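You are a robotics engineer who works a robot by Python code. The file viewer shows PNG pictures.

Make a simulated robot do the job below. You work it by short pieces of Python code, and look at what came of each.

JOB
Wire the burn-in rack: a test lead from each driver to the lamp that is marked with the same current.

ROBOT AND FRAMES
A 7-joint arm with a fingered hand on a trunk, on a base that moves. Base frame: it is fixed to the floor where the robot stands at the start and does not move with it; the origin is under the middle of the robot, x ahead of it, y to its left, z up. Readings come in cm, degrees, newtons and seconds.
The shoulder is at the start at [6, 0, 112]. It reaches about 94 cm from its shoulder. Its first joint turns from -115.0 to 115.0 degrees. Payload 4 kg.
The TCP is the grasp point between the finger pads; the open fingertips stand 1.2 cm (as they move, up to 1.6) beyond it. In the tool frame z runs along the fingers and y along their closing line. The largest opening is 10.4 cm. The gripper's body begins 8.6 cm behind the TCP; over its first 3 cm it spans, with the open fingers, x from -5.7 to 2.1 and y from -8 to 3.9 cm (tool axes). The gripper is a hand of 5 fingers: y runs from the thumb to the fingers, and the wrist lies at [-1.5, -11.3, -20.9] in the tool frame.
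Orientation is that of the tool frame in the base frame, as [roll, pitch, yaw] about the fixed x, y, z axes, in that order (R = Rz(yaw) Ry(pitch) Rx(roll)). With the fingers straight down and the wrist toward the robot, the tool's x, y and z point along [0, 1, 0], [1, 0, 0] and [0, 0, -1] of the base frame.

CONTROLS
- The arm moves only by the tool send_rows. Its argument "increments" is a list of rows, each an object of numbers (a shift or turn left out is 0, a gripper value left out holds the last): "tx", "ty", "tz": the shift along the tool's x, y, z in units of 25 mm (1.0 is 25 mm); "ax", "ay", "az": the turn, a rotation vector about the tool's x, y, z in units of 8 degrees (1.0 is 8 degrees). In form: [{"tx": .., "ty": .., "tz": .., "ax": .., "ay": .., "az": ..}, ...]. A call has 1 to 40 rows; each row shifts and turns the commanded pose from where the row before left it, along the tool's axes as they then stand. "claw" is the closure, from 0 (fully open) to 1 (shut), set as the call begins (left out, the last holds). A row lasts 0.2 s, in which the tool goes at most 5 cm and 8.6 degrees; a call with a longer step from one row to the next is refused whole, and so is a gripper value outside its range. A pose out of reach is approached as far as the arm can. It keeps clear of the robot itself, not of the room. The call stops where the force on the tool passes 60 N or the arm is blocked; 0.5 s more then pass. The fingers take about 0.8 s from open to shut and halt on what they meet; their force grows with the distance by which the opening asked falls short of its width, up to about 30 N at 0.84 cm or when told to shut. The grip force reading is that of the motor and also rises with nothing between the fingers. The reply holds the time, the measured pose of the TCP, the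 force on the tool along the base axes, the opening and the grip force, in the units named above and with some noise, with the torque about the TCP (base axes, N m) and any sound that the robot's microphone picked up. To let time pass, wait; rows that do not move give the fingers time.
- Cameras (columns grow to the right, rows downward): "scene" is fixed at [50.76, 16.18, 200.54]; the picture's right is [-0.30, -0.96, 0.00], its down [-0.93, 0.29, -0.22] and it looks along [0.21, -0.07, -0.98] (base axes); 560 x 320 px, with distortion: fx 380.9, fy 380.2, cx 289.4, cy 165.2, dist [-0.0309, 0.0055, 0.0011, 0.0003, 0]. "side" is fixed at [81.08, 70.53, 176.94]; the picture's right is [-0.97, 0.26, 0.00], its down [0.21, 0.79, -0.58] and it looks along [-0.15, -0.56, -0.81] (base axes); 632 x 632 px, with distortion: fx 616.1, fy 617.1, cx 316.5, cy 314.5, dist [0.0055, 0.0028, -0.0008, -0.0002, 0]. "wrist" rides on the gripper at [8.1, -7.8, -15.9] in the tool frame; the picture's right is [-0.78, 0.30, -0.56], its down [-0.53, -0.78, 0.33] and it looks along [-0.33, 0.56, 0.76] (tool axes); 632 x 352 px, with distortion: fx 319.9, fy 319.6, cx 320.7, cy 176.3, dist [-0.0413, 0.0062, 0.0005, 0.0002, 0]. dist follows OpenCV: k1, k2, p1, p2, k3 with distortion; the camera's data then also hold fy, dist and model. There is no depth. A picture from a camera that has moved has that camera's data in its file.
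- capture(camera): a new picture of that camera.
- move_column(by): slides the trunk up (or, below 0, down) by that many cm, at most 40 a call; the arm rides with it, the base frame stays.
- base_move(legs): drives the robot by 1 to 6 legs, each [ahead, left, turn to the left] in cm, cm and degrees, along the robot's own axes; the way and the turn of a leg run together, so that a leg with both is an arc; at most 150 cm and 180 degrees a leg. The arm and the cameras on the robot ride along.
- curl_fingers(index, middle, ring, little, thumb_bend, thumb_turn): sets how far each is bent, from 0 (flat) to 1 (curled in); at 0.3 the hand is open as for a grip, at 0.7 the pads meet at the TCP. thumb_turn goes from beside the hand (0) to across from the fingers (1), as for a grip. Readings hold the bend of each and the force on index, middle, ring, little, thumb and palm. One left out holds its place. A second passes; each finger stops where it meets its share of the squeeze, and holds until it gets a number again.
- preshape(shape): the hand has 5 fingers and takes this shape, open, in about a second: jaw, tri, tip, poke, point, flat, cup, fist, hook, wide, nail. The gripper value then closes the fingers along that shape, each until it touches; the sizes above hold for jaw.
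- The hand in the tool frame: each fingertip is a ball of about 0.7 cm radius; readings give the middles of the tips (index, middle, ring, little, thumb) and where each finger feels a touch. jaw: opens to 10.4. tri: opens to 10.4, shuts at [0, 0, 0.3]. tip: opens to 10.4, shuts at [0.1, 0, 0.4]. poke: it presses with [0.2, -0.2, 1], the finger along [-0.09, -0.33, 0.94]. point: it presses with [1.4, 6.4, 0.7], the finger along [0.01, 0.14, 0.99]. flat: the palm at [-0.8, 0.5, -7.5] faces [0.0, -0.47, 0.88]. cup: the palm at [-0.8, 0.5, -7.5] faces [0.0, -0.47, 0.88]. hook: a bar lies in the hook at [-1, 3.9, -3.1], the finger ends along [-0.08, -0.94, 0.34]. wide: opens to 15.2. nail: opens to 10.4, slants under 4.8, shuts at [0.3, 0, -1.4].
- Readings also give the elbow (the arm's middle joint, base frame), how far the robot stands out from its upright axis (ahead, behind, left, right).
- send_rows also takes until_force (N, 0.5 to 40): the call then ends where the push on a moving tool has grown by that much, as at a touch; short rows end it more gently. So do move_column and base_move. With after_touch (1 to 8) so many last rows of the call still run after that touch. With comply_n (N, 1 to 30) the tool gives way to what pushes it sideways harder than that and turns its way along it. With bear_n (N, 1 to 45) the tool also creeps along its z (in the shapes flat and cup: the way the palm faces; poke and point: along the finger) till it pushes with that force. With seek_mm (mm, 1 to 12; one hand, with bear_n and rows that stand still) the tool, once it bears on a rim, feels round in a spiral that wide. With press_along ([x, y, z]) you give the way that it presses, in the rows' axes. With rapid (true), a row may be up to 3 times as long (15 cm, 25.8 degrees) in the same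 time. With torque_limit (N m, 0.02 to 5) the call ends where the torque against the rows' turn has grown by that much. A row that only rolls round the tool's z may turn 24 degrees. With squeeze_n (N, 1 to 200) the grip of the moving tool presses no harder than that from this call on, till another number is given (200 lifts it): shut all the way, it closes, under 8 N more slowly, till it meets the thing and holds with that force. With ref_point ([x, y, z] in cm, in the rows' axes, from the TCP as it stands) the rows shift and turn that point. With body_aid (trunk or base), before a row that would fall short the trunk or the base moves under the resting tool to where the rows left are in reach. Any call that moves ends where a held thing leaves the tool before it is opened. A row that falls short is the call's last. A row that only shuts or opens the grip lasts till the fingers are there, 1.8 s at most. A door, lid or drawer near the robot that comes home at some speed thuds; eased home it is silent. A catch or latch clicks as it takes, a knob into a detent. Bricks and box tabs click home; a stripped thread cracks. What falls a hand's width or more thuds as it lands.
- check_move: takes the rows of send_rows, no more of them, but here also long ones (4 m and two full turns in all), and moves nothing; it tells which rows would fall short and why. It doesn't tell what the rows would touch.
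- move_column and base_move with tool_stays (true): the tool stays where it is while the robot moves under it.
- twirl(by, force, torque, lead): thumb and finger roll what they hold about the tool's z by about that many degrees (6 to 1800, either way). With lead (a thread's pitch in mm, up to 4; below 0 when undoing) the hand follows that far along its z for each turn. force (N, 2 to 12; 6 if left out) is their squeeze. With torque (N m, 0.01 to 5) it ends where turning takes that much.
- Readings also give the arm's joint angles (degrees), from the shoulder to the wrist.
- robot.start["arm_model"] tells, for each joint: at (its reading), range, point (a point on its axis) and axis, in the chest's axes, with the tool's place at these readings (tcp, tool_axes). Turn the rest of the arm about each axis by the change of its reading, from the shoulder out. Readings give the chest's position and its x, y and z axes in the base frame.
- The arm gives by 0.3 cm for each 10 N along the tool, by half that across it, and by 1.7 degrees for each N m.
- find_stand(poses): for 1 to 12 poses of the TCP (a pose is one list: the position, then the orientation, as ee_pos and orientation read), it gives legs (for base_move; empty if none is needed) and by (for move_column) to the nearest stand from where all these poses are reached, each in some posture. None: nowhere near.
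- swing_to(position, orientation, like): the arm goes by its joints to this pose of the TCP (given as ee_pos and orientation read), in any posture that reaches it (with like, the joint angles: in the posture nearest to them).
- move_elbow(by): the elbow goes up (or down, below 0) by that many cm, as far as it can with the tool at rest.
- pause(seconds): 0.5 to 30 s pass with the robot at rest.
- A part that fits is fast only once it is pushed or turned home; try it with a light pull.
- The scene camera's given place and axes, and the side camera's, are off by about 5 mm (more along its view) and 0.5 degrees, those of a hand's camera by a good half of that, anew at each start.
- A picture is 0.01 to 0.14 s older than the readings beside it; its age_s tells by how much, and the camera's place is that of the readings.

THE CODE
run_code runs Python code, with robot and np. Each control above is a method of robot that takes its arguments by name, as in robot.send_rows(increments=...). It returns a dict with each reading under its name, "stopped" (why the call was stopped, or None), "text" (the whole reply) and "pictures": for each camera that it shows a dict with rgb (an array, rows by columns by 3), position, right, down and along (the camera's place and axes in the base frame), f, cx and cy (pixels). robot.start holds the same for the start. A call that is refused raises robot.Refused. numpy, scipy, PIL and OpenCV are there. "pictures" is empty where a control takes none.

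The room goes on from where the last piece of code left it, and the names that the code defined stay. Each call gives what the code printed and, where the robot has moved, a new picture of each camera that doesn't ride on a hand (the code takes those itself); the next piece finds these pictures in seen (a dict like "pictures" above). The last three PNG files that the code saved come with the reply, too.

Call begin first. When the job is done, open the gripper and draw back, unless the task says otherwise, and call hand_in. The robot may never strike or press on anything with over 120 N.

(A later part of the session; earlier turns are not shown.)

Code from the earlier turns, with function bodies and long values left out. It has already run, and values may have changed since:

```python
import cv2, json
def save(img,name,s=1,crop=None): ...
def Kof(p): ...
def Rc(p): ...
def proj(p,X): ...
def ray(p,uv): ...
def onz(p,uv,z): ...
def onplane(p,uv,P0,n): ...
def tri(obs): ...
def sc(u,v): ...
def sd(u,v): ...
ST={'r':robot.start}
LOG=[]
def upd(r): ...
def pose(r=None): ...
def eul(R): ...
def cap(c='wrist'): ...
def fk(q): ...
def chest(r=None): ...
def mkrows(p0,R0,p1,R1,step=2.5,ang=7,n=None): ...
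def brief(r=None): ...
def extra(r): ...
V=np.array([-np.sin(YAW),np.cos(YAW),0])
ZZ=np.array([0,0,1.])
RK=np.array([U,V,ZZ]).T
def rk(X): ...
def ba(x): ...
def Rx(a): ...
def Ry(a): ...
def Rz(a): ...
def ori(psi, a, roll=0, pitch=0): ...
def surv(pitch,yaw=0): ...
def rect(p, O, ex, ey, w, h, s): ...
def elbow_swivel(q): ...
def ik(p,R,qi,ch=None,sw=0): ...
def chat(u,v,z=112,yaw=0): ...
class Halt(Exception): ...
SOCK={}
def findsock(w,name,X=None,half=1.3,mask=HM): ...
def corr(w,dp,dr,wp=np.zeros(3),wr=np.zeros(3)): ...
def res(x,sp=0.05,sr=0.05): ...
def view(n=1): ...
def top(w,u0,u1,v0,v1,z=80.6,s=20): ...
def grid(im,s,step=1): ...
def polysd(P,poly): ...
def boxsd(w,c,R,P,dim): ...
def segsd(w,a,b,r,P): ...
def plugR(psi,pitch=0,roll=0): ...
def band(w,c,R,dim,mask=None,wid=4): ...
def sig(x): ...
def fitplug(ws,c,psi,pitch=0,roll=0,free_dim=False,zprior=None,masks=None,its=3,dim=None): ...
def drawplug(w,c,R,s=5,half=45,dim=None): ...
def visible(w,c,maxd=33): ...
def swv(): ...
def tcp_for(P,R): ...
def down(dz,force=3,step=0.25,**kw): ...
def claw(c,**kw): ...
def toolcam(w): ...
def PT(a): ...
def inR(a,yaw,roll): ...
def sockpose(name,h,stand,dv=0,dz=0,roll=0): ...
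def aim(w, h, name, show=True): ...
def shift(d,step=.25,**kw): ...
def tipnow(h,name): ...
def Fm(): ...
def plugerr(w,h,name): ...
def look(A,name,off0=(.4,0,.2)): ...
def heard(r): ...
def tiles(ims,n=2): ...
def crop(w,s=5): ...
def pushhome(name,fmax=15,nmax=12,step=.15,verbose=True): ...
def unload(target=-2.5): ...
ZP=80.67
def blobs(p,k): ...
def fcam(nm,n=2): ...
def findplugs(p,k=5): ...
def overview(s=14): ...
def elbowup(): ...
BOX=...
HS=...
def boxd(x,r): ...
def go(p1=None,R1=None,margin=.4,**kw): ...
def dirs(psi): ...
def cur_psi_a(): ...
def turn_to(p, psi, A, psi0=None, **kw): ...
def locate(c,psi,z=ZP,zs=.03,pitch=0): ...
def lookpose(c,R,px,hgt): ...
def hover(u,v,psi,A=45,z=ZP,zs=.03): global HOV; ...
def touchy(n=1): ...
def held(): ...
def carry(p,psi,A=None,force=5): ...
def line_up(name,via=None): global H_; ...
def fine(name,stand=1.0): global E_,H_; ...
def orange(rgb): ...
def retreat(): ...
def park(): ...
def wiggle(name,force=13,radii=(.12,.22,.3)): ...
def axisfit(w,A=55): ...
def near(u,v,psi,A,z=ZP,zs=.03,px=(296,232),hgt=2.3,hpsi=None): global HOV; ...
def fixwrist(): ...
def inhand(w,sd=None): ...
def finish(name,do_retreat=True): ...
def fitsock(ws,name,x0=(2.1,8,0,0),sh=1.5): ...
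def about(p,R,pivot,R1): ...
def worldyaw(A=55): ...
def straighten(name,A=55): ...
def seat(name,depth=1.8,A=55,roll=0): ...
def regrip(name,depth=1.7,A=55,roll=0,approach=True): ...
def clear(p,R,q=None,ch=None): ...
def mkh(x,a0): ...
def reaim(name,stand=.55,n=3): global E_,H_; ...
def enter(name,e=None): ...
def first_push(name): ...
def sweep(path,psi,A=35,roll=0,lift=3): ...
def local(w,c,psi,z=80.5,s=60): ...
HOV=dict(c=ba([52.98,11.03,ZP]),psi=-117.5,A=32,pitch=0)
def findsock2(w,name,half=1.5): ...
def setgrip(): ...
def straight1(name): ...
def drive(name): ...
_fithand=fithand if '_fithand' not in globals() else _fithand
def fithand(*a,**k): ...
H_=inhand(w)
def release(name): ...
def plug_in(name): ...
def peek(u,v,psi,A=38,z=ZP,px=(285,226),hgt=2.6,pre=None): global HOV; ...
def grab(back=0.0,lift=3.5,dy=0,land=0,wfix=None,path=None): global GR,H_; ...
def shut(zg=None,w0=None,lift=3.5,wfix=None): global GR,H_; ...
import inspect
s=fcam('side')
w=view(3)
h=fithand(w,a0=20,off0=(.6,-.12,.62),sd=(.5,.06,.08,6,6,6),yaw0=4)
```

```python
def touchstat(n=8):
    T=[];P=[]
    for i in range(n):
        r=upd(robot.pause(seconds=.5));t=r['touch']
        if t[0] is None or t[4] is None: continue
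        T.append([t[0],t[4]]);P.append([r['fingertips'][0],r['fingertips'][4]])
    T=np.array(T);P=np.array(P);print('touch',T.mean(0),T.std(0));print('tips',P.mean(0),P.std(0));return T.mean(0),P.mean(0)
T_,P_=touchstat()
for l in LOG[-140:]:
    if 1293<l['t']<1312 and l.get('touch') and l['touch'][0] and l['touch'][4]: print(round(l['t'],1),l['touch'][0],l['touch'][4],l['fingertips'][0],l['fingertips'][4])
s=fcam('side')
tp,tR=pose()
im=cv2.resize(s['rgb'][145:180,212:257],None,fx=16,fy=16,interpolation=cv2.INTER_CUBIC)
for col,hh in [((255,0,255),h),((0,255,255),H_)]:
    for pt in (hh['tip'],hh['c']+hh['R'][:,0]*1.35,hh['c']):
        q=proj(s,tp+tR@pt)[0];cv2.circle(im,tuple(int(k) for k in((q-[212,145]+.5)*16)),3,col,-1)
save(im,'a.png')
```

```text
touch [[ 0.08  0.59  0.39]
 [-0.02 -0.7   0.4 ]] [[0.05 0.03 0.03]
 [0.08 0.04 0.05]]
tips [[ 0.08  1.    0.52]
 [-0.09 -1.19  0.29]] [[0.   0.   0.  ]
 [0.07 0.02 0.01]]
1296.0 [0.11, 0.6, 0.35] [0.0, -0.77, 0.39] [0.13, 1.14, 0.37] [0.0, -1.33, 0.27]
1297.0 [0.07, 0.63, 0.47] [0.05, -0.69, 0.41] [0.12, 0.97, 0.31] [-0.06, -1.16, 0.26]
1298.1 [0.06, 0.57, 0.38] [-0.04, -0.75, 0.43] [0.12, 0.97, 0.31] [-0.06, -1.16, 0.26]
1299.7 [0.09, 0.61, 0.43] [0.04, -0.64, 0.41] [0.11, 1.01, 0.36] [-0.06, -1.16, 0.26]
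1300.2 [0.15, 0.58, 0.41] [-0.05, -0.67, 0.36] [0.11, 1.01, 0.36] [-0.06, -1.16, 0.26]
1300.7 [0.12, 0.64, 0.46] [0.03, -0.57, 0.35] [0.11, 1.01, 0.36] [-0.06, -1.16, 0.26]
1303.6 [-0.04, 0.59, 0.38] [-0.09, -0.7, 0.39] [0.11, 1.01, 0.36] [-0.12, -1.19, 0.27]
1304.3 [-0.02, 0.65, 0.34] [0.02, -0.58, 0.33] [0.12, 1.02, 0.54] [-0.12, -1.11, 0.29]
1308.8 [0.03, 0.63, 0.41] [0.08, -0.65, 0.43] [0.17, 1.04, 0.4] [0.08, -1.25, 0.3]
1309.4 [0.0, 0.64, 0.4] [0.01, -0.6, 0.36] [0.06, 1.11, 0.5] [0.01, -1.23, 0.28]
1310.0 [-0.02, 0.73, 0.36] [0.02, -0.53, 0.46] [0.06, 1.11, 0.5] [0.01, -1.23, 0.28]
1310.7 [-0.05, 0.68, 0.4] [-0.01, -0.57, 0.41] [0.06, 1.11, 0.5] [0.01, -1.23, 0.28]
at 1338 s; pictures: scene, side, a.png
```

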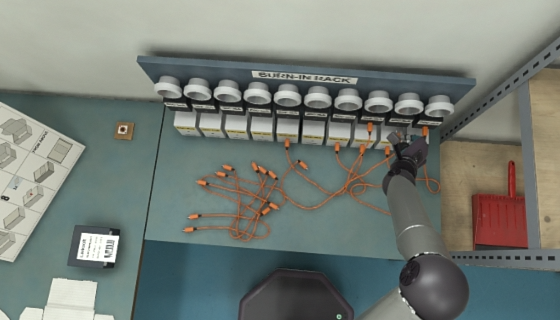

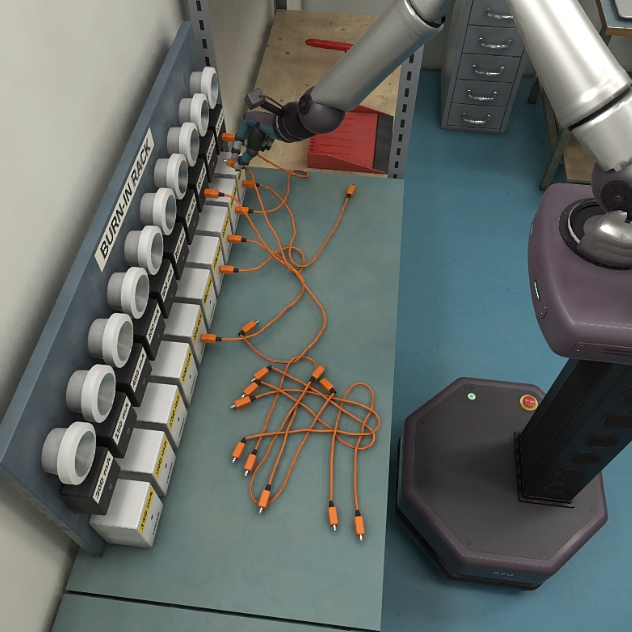

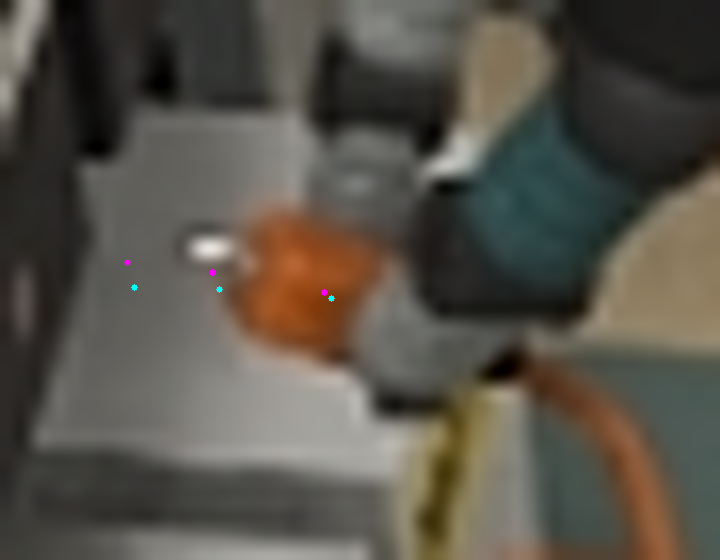

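```python
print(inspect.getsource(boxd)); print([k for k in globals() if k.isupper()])
print(HS)
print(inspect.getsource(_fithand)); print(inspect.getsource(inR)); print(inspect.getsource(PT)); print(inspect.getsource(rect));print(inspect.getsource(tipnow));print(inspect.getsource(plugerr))
go(ba([70,6,96]),ori(0,45),fix=False,quiet=True,step=1,ang=4,until_force=5)
w=view(3)
im=rect(w,ba([79.9,16,102]),-V,-ZZ,20,12,50)
for z in range(91,102): cv2.putText(im,str(z),(2,int((102-z)*50)+4),0,.45,(255,255,0),1);cv2.line(im,(22,int((102-z)*50)),(40,int((102-z)*50)),(255,255,0),1)
save(im,'a.png');save(w,'w.png',1.5)
h=fithand(w,a0=20,off0=(.6,-.12,.62),sd=(.5,.06,.08,6,6,6),yaw0=4);print(h['x'],h['rms']);save(h['im'],'b.png')
```

```text
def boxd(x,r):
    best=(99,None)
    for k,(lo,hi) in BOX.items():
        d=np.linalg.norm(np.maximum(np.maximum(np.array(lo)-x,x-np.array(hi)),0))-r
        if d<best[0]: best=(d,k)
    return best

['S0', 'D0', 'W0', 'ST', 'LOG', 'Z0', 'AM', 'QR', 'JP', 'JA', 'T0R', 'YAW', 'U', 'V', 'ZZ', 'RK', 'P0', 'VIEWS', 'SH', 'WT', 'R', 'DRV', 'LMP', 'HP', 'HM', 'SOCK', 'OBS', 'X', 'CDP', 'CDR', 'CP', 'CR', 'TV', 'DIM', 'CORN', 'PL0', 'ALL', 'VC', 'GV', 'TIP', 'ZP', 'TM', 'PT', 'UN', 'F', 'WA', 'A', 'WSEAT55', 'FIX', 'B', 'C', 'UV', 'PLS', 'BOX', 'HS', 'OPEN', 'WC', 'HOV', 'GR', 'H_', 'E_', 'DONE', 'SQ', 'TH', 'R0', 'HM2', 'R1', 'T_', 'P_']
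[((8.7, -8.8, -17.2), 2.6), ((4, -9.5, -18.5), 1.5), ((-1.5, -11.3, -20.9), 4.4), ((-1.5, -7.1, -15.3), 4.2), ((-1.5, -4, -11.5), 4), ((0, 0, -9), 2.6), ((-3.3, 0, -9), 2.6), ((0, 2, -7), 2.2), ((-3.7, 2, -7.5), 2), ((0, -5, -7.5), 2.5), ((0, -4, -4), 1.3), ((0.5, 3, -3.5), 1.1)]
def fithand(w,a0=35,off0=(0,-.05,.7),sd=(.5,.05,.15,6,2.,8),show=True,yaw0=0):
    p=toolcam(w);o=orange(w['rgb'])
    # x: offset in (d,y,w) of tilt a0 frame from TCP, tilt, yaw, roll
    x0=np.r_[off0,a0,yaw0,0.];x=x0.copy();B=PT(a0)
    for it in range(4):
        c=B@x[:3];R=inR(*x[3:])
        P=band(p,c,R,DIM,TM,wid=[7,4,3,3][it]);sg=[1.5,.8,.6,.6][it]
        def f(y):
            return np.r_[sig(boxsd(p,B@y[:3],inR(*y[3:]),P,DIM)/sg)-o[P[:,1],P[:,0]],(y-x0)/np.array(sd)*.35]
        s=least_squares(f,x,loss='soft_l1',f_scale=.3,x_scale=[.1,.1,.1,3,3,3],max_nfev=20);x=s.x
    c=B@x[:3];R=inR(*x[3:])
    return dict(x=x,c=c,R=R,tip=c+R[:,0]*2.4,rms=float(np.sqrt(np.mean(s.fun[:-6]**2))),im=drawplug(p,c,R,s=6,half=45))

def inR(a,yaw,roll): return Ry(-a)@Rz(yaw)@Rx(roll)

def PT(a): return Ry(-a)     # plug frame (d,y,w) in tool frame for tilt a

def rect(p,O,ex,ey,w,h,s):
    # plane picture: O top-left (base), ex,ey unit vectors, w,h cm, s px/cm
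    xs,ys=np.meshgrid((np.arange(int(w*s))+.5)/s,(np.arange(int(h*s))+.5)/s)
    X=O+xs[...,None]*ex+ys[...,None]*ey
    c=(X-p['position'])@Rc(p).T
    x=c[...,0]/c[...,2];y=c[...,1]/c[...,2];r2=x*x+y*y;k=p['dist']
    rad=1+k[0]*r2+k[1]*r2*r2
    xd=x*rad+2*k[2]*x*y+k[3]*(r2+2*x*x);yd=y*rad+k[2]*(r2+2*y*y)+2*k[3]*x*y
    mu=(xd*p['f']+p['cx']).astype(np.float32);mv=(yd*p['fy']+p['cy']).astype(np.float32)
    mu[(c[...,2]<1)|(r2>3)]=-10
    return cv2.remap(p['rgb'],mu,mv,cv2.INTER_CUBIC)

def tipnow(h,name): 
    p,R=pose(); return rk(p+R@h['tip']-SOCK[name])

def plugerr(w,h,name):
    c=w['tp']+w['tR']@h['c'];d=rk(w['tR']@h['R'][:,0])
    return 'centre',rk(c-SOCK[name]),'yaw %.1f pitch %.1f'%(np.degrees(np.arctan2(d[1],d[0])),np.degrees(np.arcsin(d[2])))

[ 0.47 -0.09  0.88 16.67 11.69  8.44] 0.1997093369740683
at 1344 s; pictures: scene, side, a.png, w.png, b.png
```

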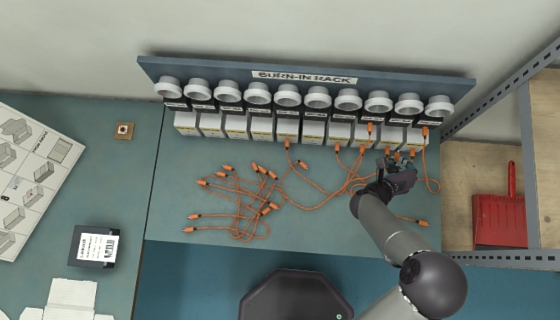

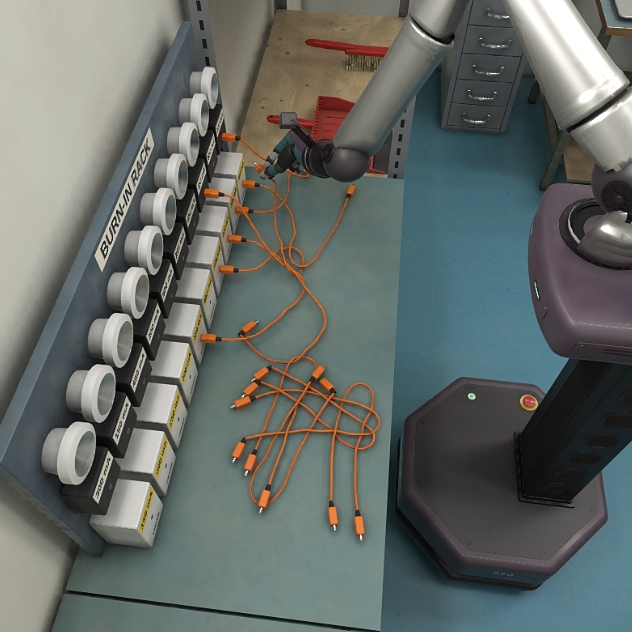

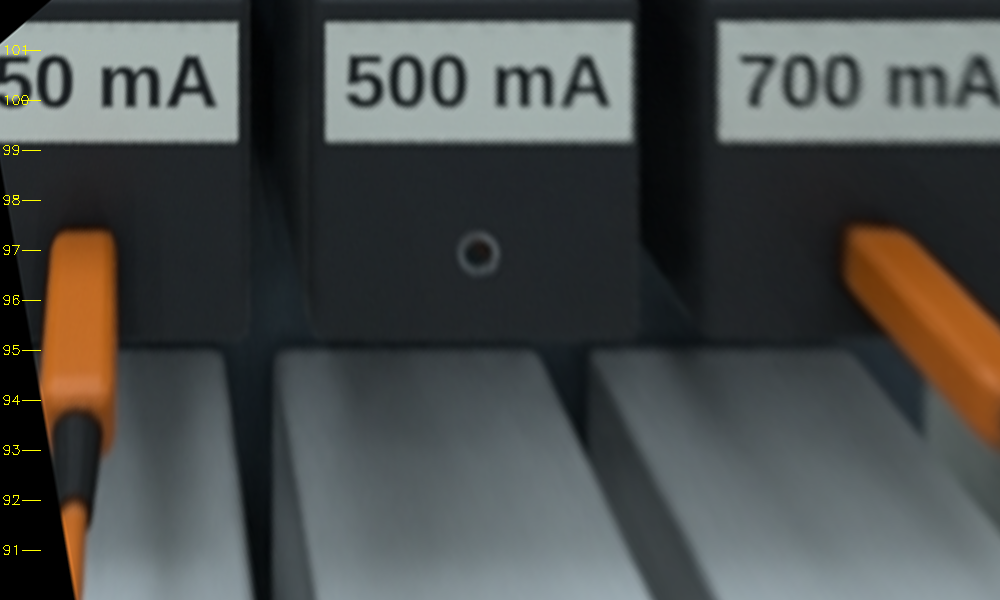

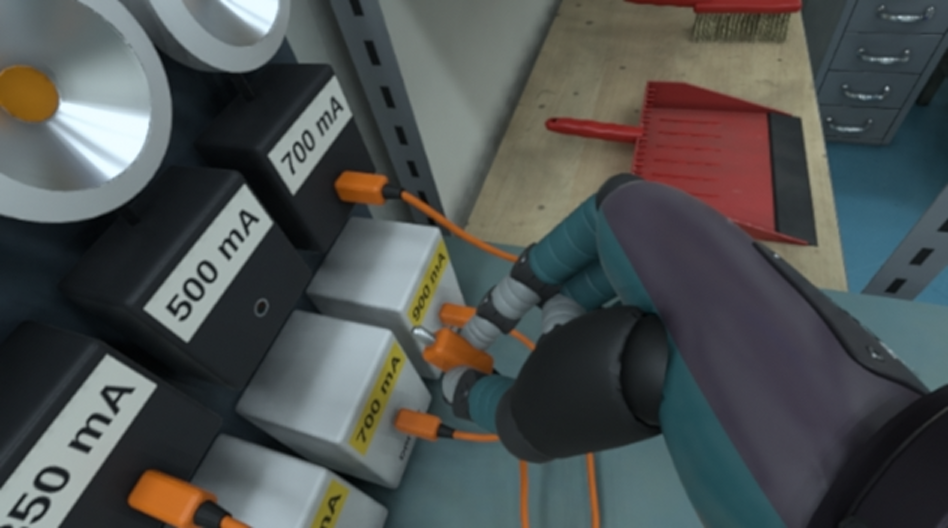

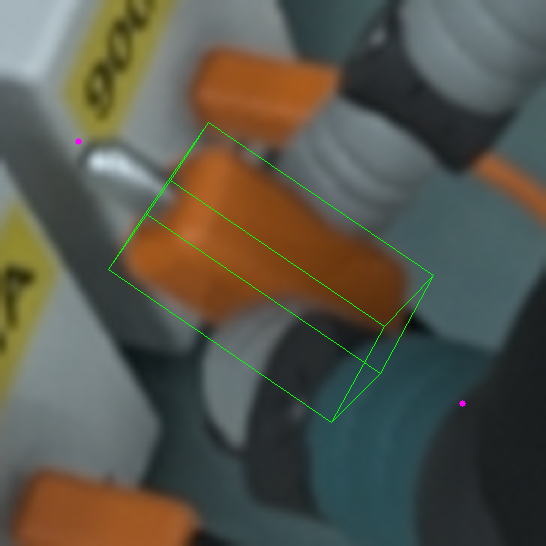

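```python
go(ba([76,6.2,92.6]),ori(0,45),fix=True,quiet=True,step=.8,ang=4,until_force=4)
w=view(3)
res=[]
for a0 in (-10,0,10,20):
    h=fithand(w,a0=a0,off0=(.45,-.08,.62),sd=(.5,.05,.1,10,2,5),yaw0=-2);print(a0,h['x'],round(h['rms'],3),'tip',rk(w['tp']+w['tR']@h['tip']));res.append(h)
save(np.hstack([res[0]['im'],res[2]['im']]),'b.png');save(w,'w.png',1.5)
s=fcam('side');q=proj(s,pose()[0])[0].astype(int);save(s['rgb'],'s.png',10,crop=(q[0]-35,q[1]-30,q[0]+35,q[1]+30))
print(brief(),clear(*pose()),BOX)
```

```text
-10 [ 0.05 -0.08  1.01 -5.35  4.31 -3.32] 0.105 tip [78.33  6.24 93.72]
0 [ 0.22 -0.08  0.99 -4.82  4.58 -3.24] 0.104 tip [78.34  6.23 93.7 ]
10 [ 0.39 -0.08  0.94 -4.61  4.69 -3.21] 0.104 tip [78.35  6.22 93.69]
20 [ 0.55 -0.08  0.86 -4.56  4.72 -3.19] 0.104 tip [78.35  6.22 93.69]
t1349 p[72.92, -22.14, 92.41] o[179.9, -45.2, -21.8] F[0.11, -0.05, -0.09] gap0.42 gf11.5 q[31, 66, 22, 91, 46, -46, 20] stop:None (np.float64(4.895750653344189), 'lamps', 11) {'drivers': ([76.8, -5.2, 70], [90, 73.6, 89.8]), 'lamps': ([79.8, -5.4, 94.6], [90, 73.8, 111.4]), 'board': ([83.8, -7, 70], [90, 75.5, 115.8]), 'wall': ([86.5, -200, 0], [200, 200, 300]), 'table': ([42, -12.5, 76], [90, 81, 80.05]), 'table2': ([0, 80, 76], [90, 200, 85]), 'post1': ([39.5, -120, 0], [48, -13, 200]), 'post2': ([76, -120, 0], [90, -13, 200]), 'shelfup': ([39.5, -120, 116], [90, -13, 200]), 'shelflo': ([39.5, -120, 0], [90, -13, 80]), 'shelfin': ([39.5, -120, 0], [90, -21, 200])}
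at 1349 s; pictures: scene, side, b.png, w.png, s.png
```

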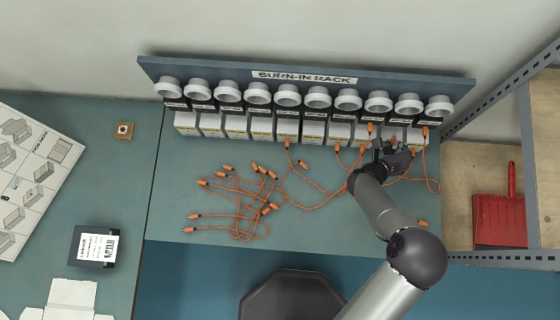

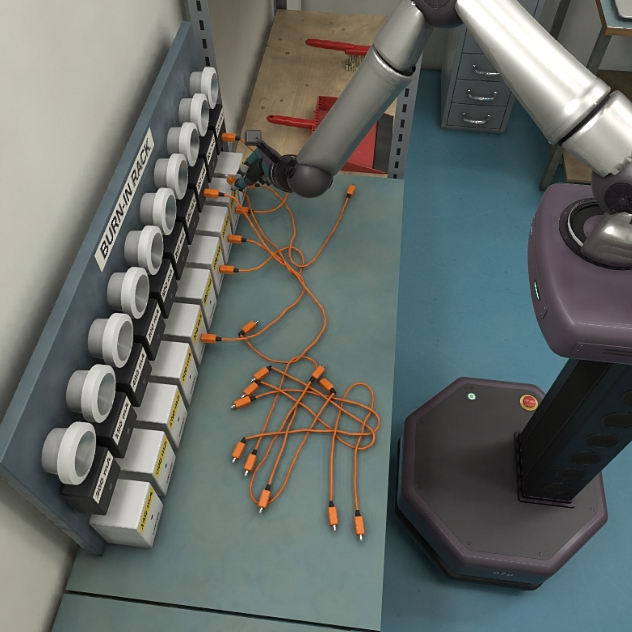

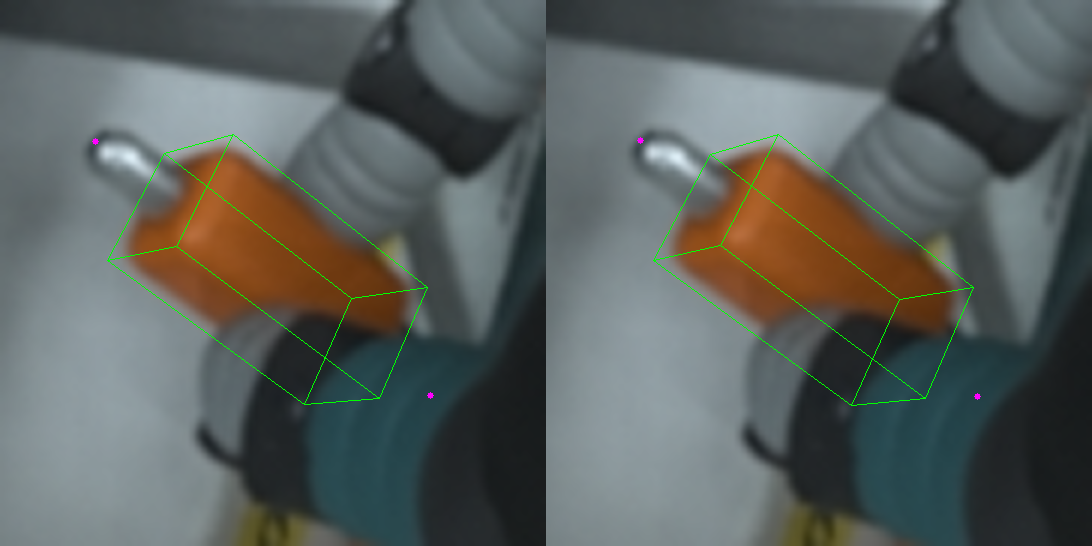

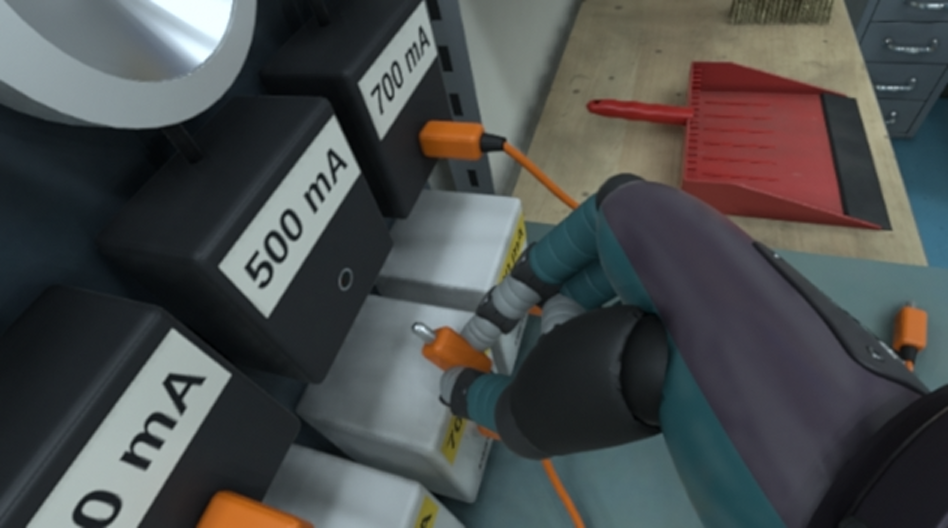

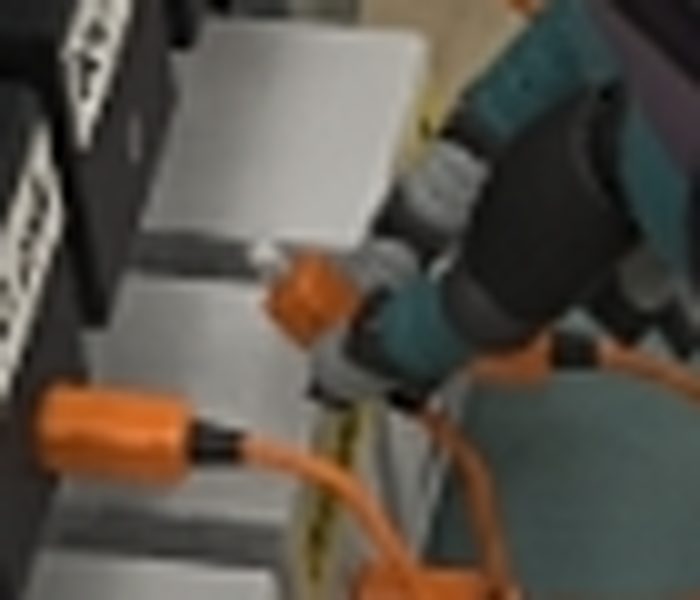

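```python
def fitA(a0,n=2,off=None):
    w=view(n);best=None
    for a in (a0-15,a0,a0+15):
        B=PT(a).T@(np.array([.05,-.08,.39])+PT(a)@np.array([.2,0,.45]))
        h=fithand(w,a0=a,off0=B,sd=(.5,.05,.15,10,3,5),yaw0=0)
        if best is None or h['rms']<best['rms']-.003: best=h;best['a0']=a
    h=best;print('  fit',h['a0'],h['x'],round(h['rms'],3),'c',h['c'],'tip',rk(w['tp']+w['tR']@h['tip']),'F',rk(ST['r']['mean force']),ST['r']['finger forces'][0]);return w,h
R45=ori(0,45);pin=np.array([.05,0,.39])
def pinch_to(u,z,v=6.2,**kw): return go(ba([u,v,z])-R45@pin,R45,fix=False,quiet=True,step=.25,until_force=3,soft=True,**kw)
ims=[]
r=pinch_to(78.3,92.6);print(r['stopped']);w,h=fitA(-5);ims.append(h['im'])
r=pinch_to(78.15,93.5);print(r['stopped']);w,h=fitA(5);ims.append(h['im'])
r=pinch_to(77.95,94.2);print(r['stopped']);w,h=fitA(20);ims.append(h['im'])
save(np.hstack(ims),'b.png');save(w,'w.png',1.5);print(brief())
```

```text
None
  fit -20 [-0.29 -0.08  1.01 -0.12 -0.63  2.78] 0.123 c [ 0.07 -0.08  1.05] tip [80.51  6.34 93.99] F [ 0.43 -0.45 -0.64] 13.3
stopped in row 4: the force on the tool changed by as much as was asked; the commanded pose now lies on the row's line, as far along as the tool got
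  fit -10 [-0.17 -0.07  0.97  8.18 -0.79  0.99] 0.15 c [ 0.   -0.07  0.99] tip [80.53  6.27 94.11] F [-1.93 -0.03 -2.61] 24.7
None
  fit 5 [ 0.35 -0.06  0.9  13.72 17.2   2.74] 0.119 c [ 0.27 -0.06  0.92] tip [80.63  5.63 95.19] F [-0.08  0.27 -0.31] 13.0
t1356 p[74.64, -22.9, 94.45] o[-179.7, -45.2, -21.6] F[0.03, 0.28, -0.31] gap0.40 gf11.7 q[30, 64, 22, 89, 50, -44, 16] stop:None
at 1356 s; pictures: scene, side, b.png, w.png
```

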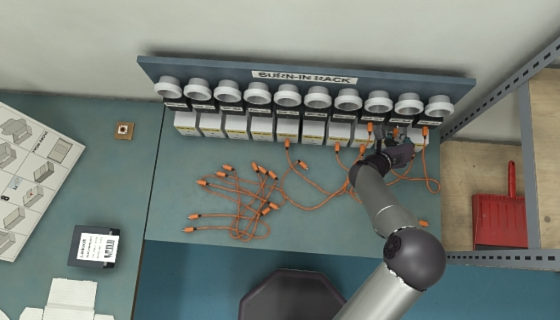

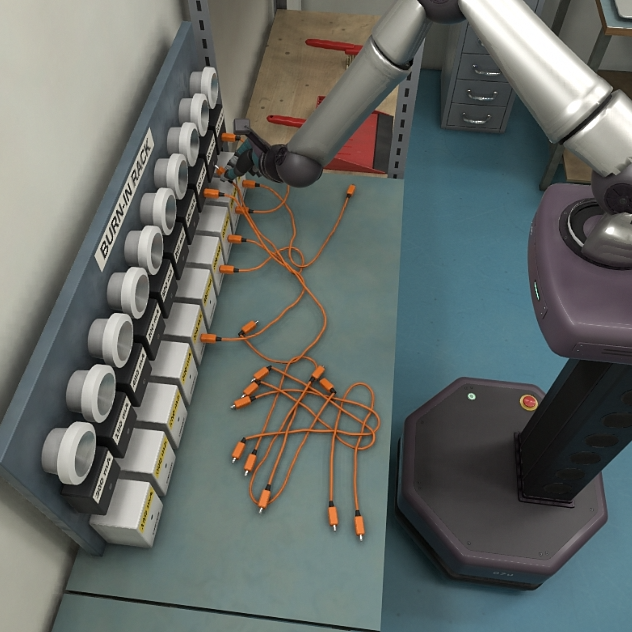

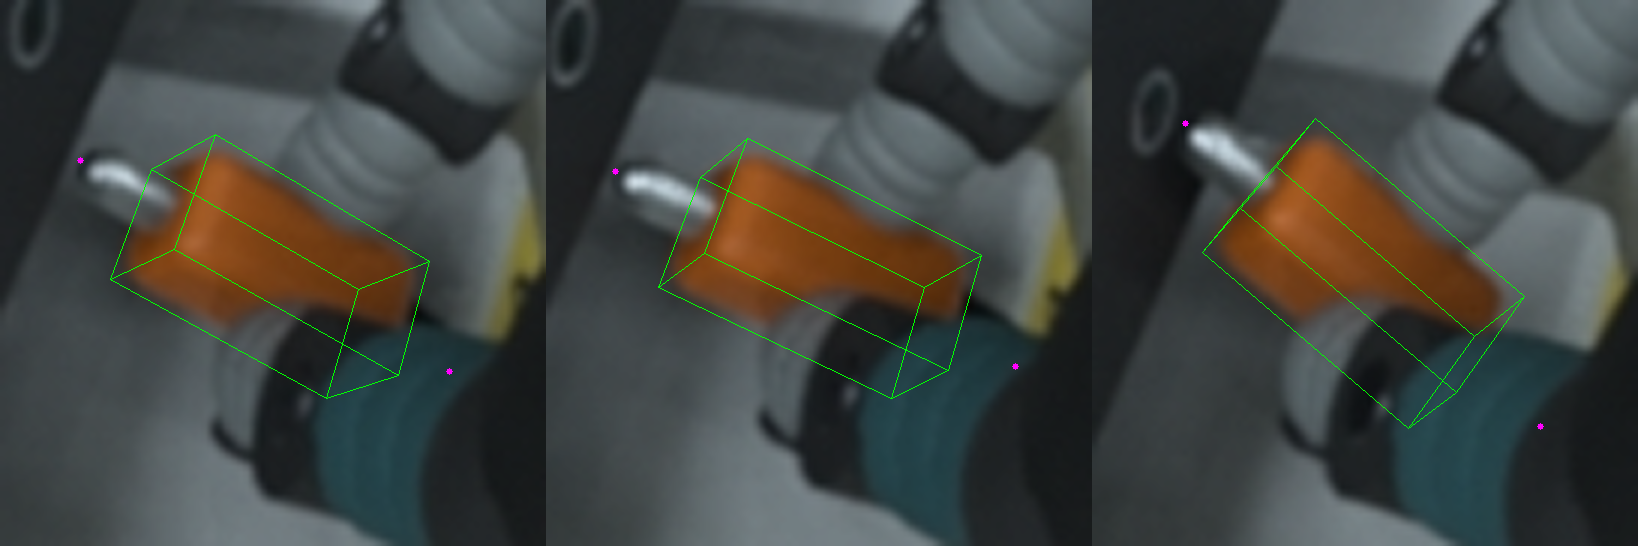

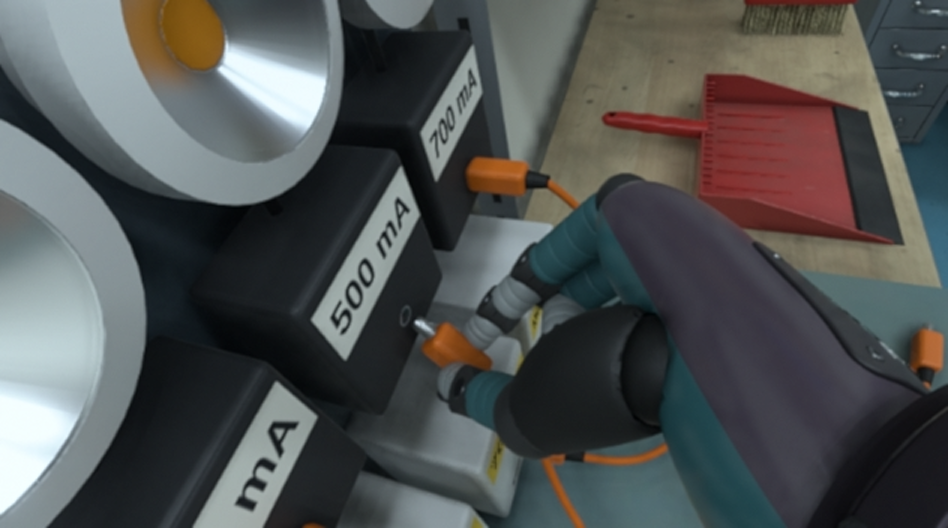

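```python
print(rk(SOCK['L9']))
ims=[]
r=pinch_to(77.3,94.0);r=pinch_to(77.5,92.1);w,h=fitA(-10);ims.append(crop(w,4))
r=pinch_to(78.6,92.1);print(r['stopped']);w,h=fitA(-10);ims.append(crop(w,4))
r=pinch_to(78.6,92.6);print(r['stopped']);w,h=fitA(-10);ims.append(crop(w,4))
save(np.hstack(ims),'b.png');save(w,'w.png',1.5);print(brief())
```

```text
[79.98  6.21 96.68]
  fit -25 [-0.15 -0.06  0.93  2.19  9.79 -2.84] 0.119 c [ 0.25 -0.06  0.91] tip [79.51  6.03 93.3 ] F [-0.02  0.01  0.14] 12.5
None
  fit -25 [ -0.39  -0.09   1.05   5.78 -15.02   8.43] 0.17 c [ 0.09 -0.09  1.11] tip [80.9   7.18 93.03] F [-0.34  0.16  0.08] 12.3
None
  fit -25 [-0.12 -0.04  0.94  3.   14.04  0.26] 0.113 c [ 0.29 -0.04  0.9 ] tip [81.01  5.67 93.98] F [ 0.14  0.25 -0.17] 11.9
t1364 p[75.17, -23.2, 92.86] o[179.6, -44.9, -21.1] F[0.22, 0.18, -0.17] gap0.34 gf11.9 q[29, 67, 21, 86, 50, -44, 16] stop:None
at 1364 s; pictures: scene, side, b.png, w.png
```

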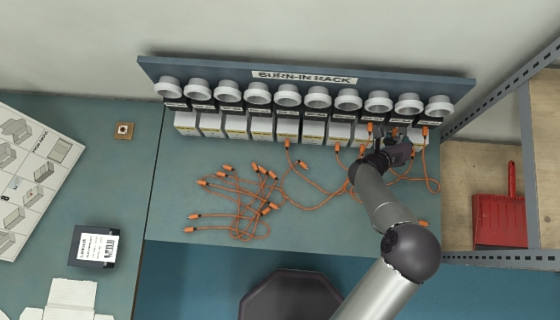

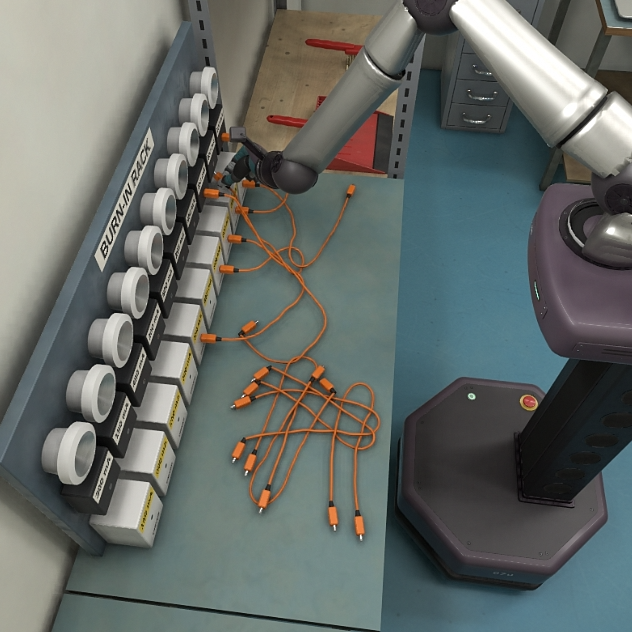

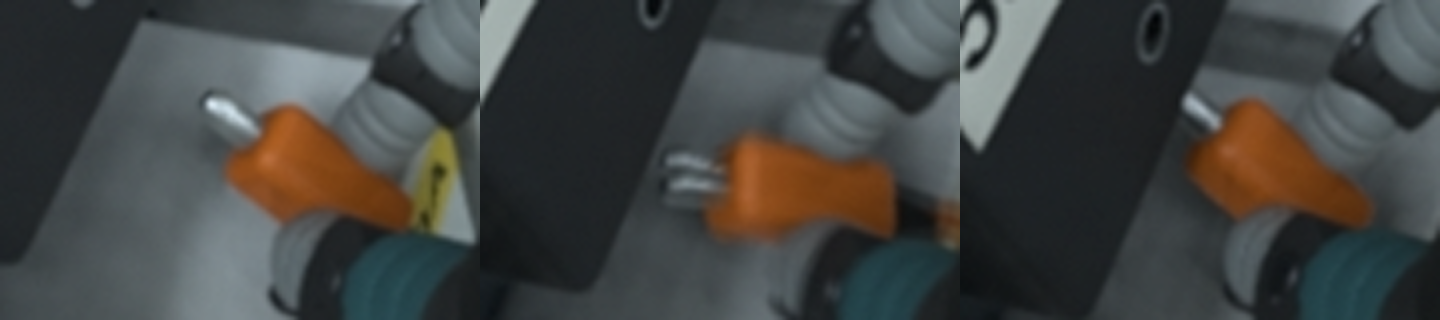

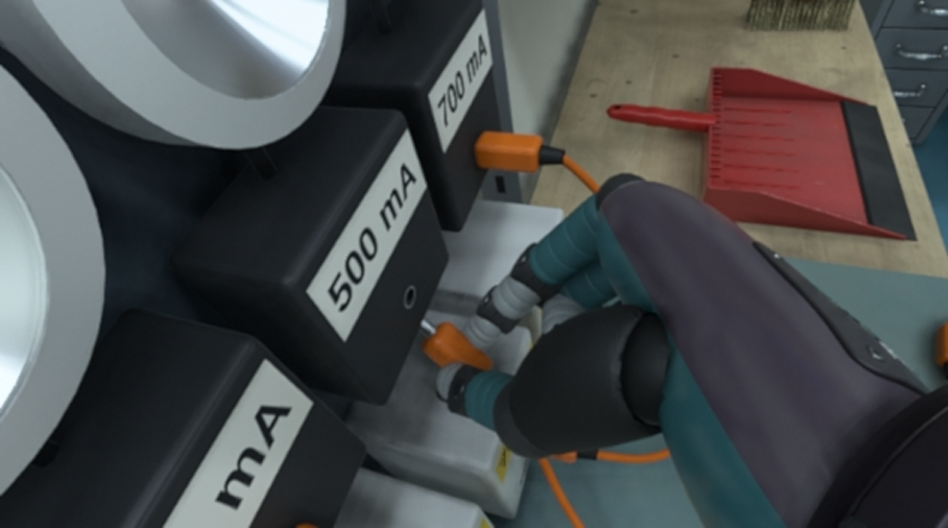

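```python
r=pinch_to(78.5,92.3);r=pinch_to(77.2,92.6)
go(ba([72,5.5,94]),R45,fix=False,quiet=True,step=.6,until_force=4)
go(ba([62,2,90]),R45,fix=False,quiet=True,step=.8,until_force=4)
go(ba([61.5,1,85]),R45,fix=False,quiet=True,step=.8,until_force=4)
w,h=fitA(0);save(w,'w.png',1.5);print(brief(),held())
s=fcam('side');save(s['rgb'],'s.png',3,crop=(150,100,420,420))
```

```text
fit -15 [-0.09 -0.08  0.97  1.1   1.68  0.05] 0.108 c [ 0.17 -0.08  0.96] tip [64.12  1.04 86.03] F [ 0.13 -0.28  0.4 ] 12.7
t1377 p[57.62, -21.79, 84.93] o[179.7, -45.0, -21.7] F[0.02, -0.31, 0.4] gap0.34 gf11.9 q[46, 72, 17, 106, 17, -57, 39] stop:None True
at 1377 s; pictures: scene, side, w.png, s.png
```

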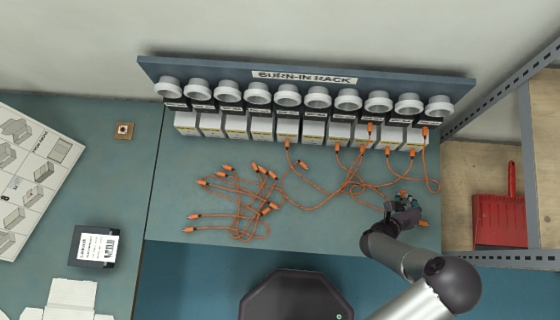

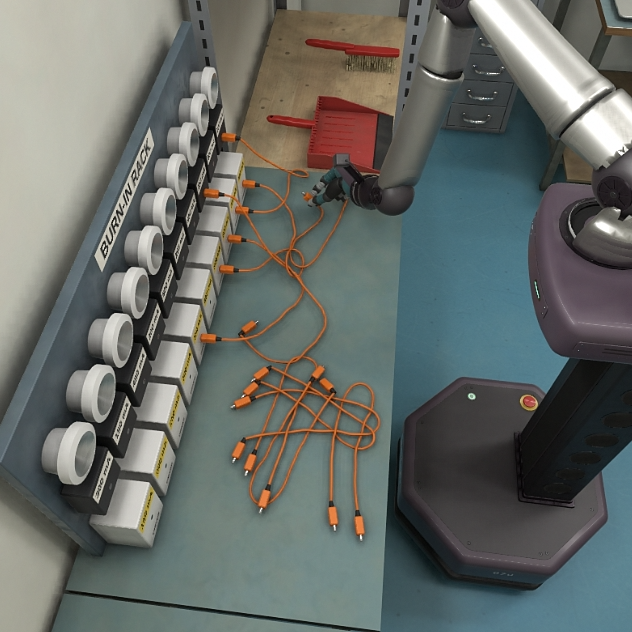

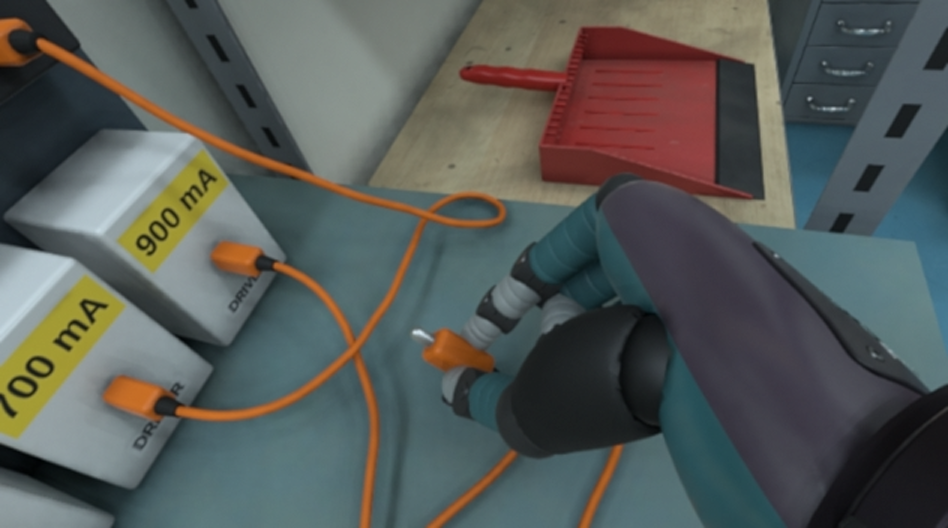

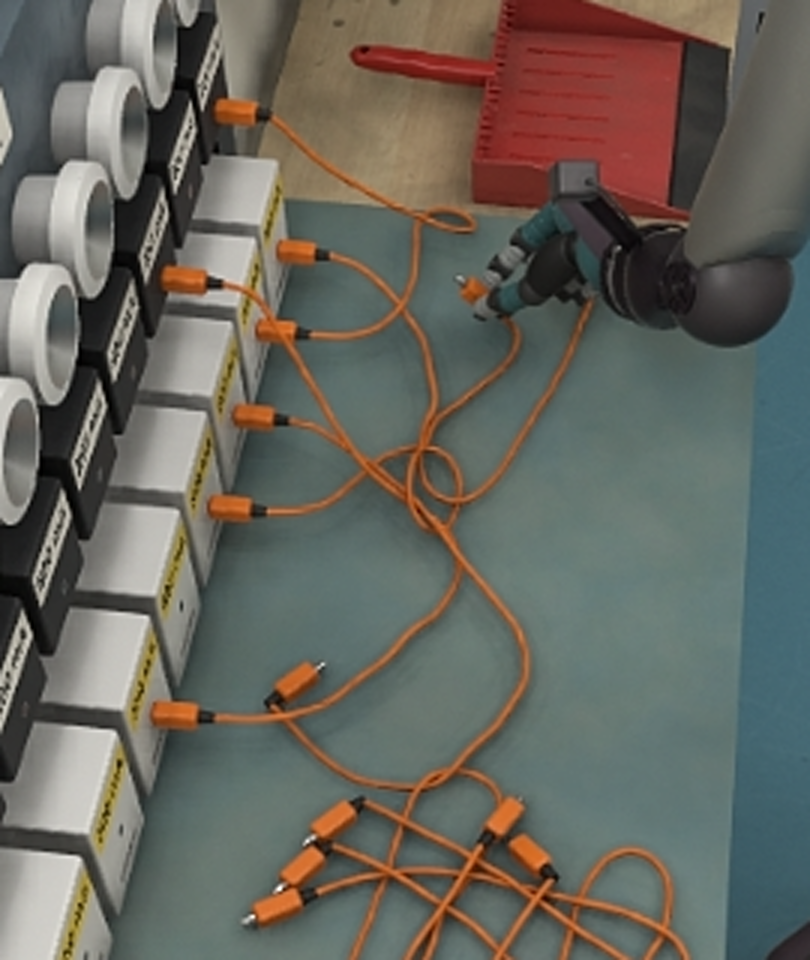

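```python
go(ba([61.0,1.5,82.8]),R45,fix=False,quiet=True,step=.4,until_force=3,soft=True)
r=go(ba([61.8,1.5,81.0]),R45,fix=False,quiet=True,step=.2,until_force=3,soft=True);print(r['stopped'],brief())
w,h=fitA(40);im1=h['im']
claw(.77);w=view(2)
try:
    shift(ZZ*1.5,step=.5)
    w,x,e,n=locate(ba([62.2,1.5,ZP]),0,ZP,.03);print(x[:6],e,n)
    save(np.hstack([im1,drawplug(w,ba(x[:3]),plugR(*x[3:6]),s=6,half=45)]),'b.png')
except Exception as ex: print(ex)
save(w,'w.png',1.5)
```

```text
stopped in row 9: the force on the tool changed by as much as was asked; the commanded pose now lies on the row's line, as far along as the tool got t1381 p[57.62, -21.23, 81.75] o[-179.2, -45.0, -21.8] F[0.2, 0.1, 2.3] gap0.41 gf23.2 q[45, 78, 16, 103, 15, -58, 40] stop:stopped in row 9: the force on the tool changed by as much as was asked; the commanded pose now lies on the row's line, as far along as the tool got
  fit 25 [ 0.51 -0.15  0.66 21.83  1.53  0.38] 0.139 c [ 0.19 -0.15  0.81] tip [64.24  1.68 82.27] F [0.77 0.52 2.92] 25.2
[ 61.64   1.04  80.67 -15.63   1.11   5.79] 0.08499714911758789 [256]
at 1386 s; pictures: scene, side, b.png, w.png
```

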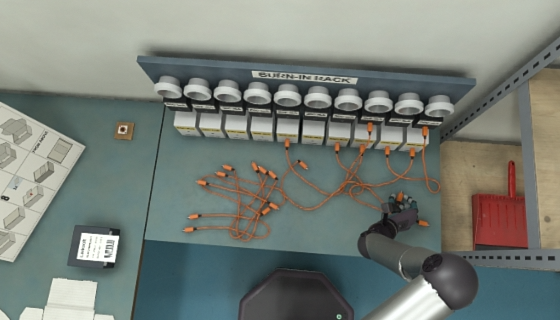

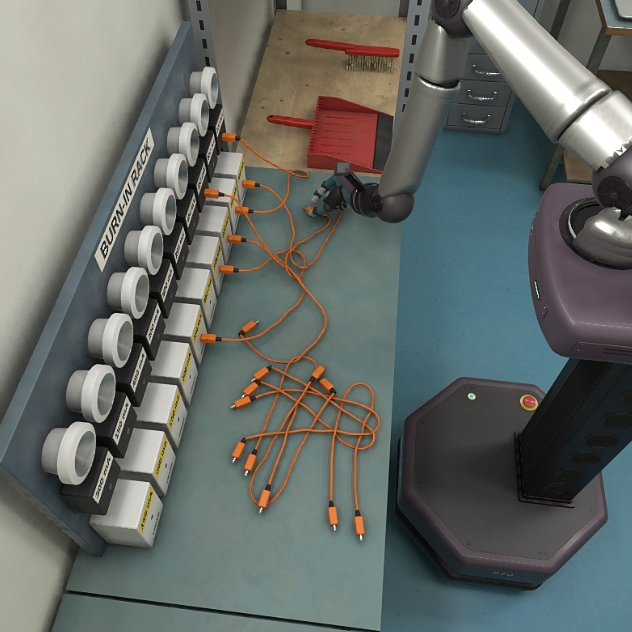

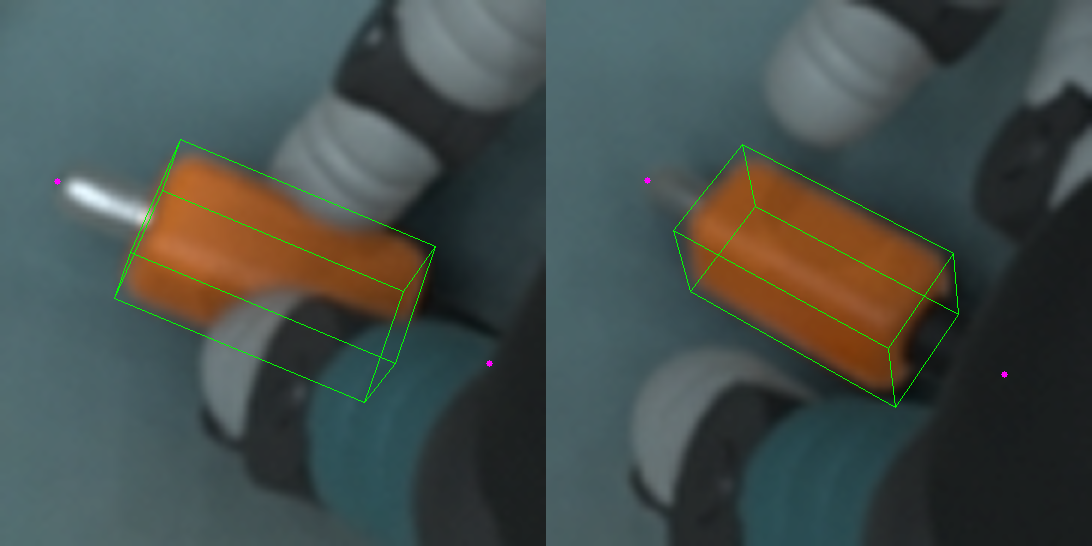

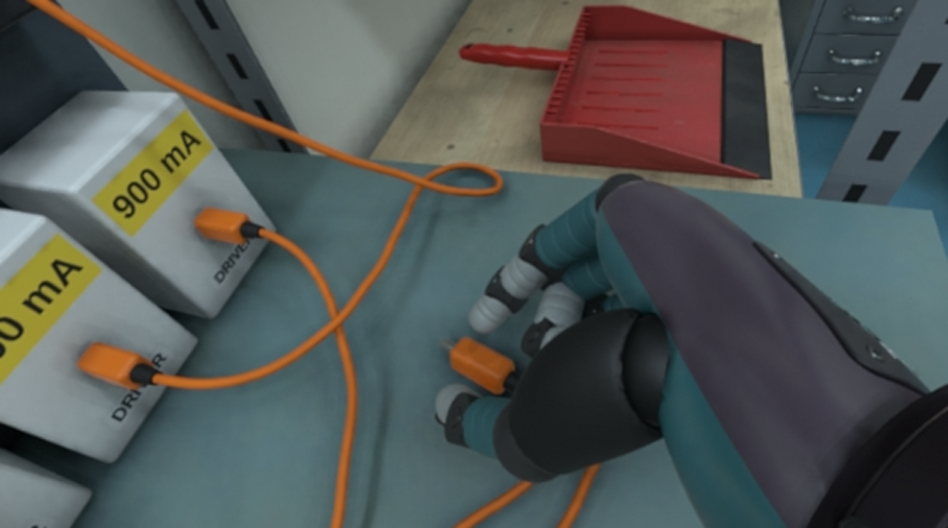

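```python
try:
    near(61.64,1.04,-15.6,46)
    c,psi,A=HOV['c'],HOV['psi'],HOV['A']
    grab(path=[(-.25,0),(-.25,0),(-.25,0)])
    r=ST['r'];print(r['fingertips'],r['touch'],r['mean force'])
except Halt as e: print('HALT',e)
```

```text
look [ 61.72   1.05  80.67 -17.09  -1.     8.75] 0.09 [489] F [ 0.28 -0.08  0.61]
 look [ 61.67   0.98  80.68 -17.02  -0.51   8.5 ] 0.09 [495] F [0.13 0.2  0.06]
t1389 p[56.56, -19.2, 83.18] o[179.4, -46.1, -38.4] F[0.2, 0.14, 0.06] gap2.45 gf0.0 q[40, 78, 22, 105, 37, -70, 41] stop:None 27 (np.float64(3.6787117598879178), 'table', 8)
 down z 81.15 [0.0, 0.0, 0.0, 0.0, 1.2, 0.0] [None, None, None, None, [-0.59, -2.19, 1.23]]
 at [61.19  1.17 81.3 ] [0.1, 0.0, 0.0, 0.0, 0.1, 0.0]
Traceback (most recent call last):
  File "code106", line 6, in <module>
    r=ST['r'];print(r['fingertips'],r['touch'],r['mean force'])
                                    ~^^^^^^^^^
KeyError: 'touch'
at 1397 s; pictures: scene, side, a.png, w.png
```

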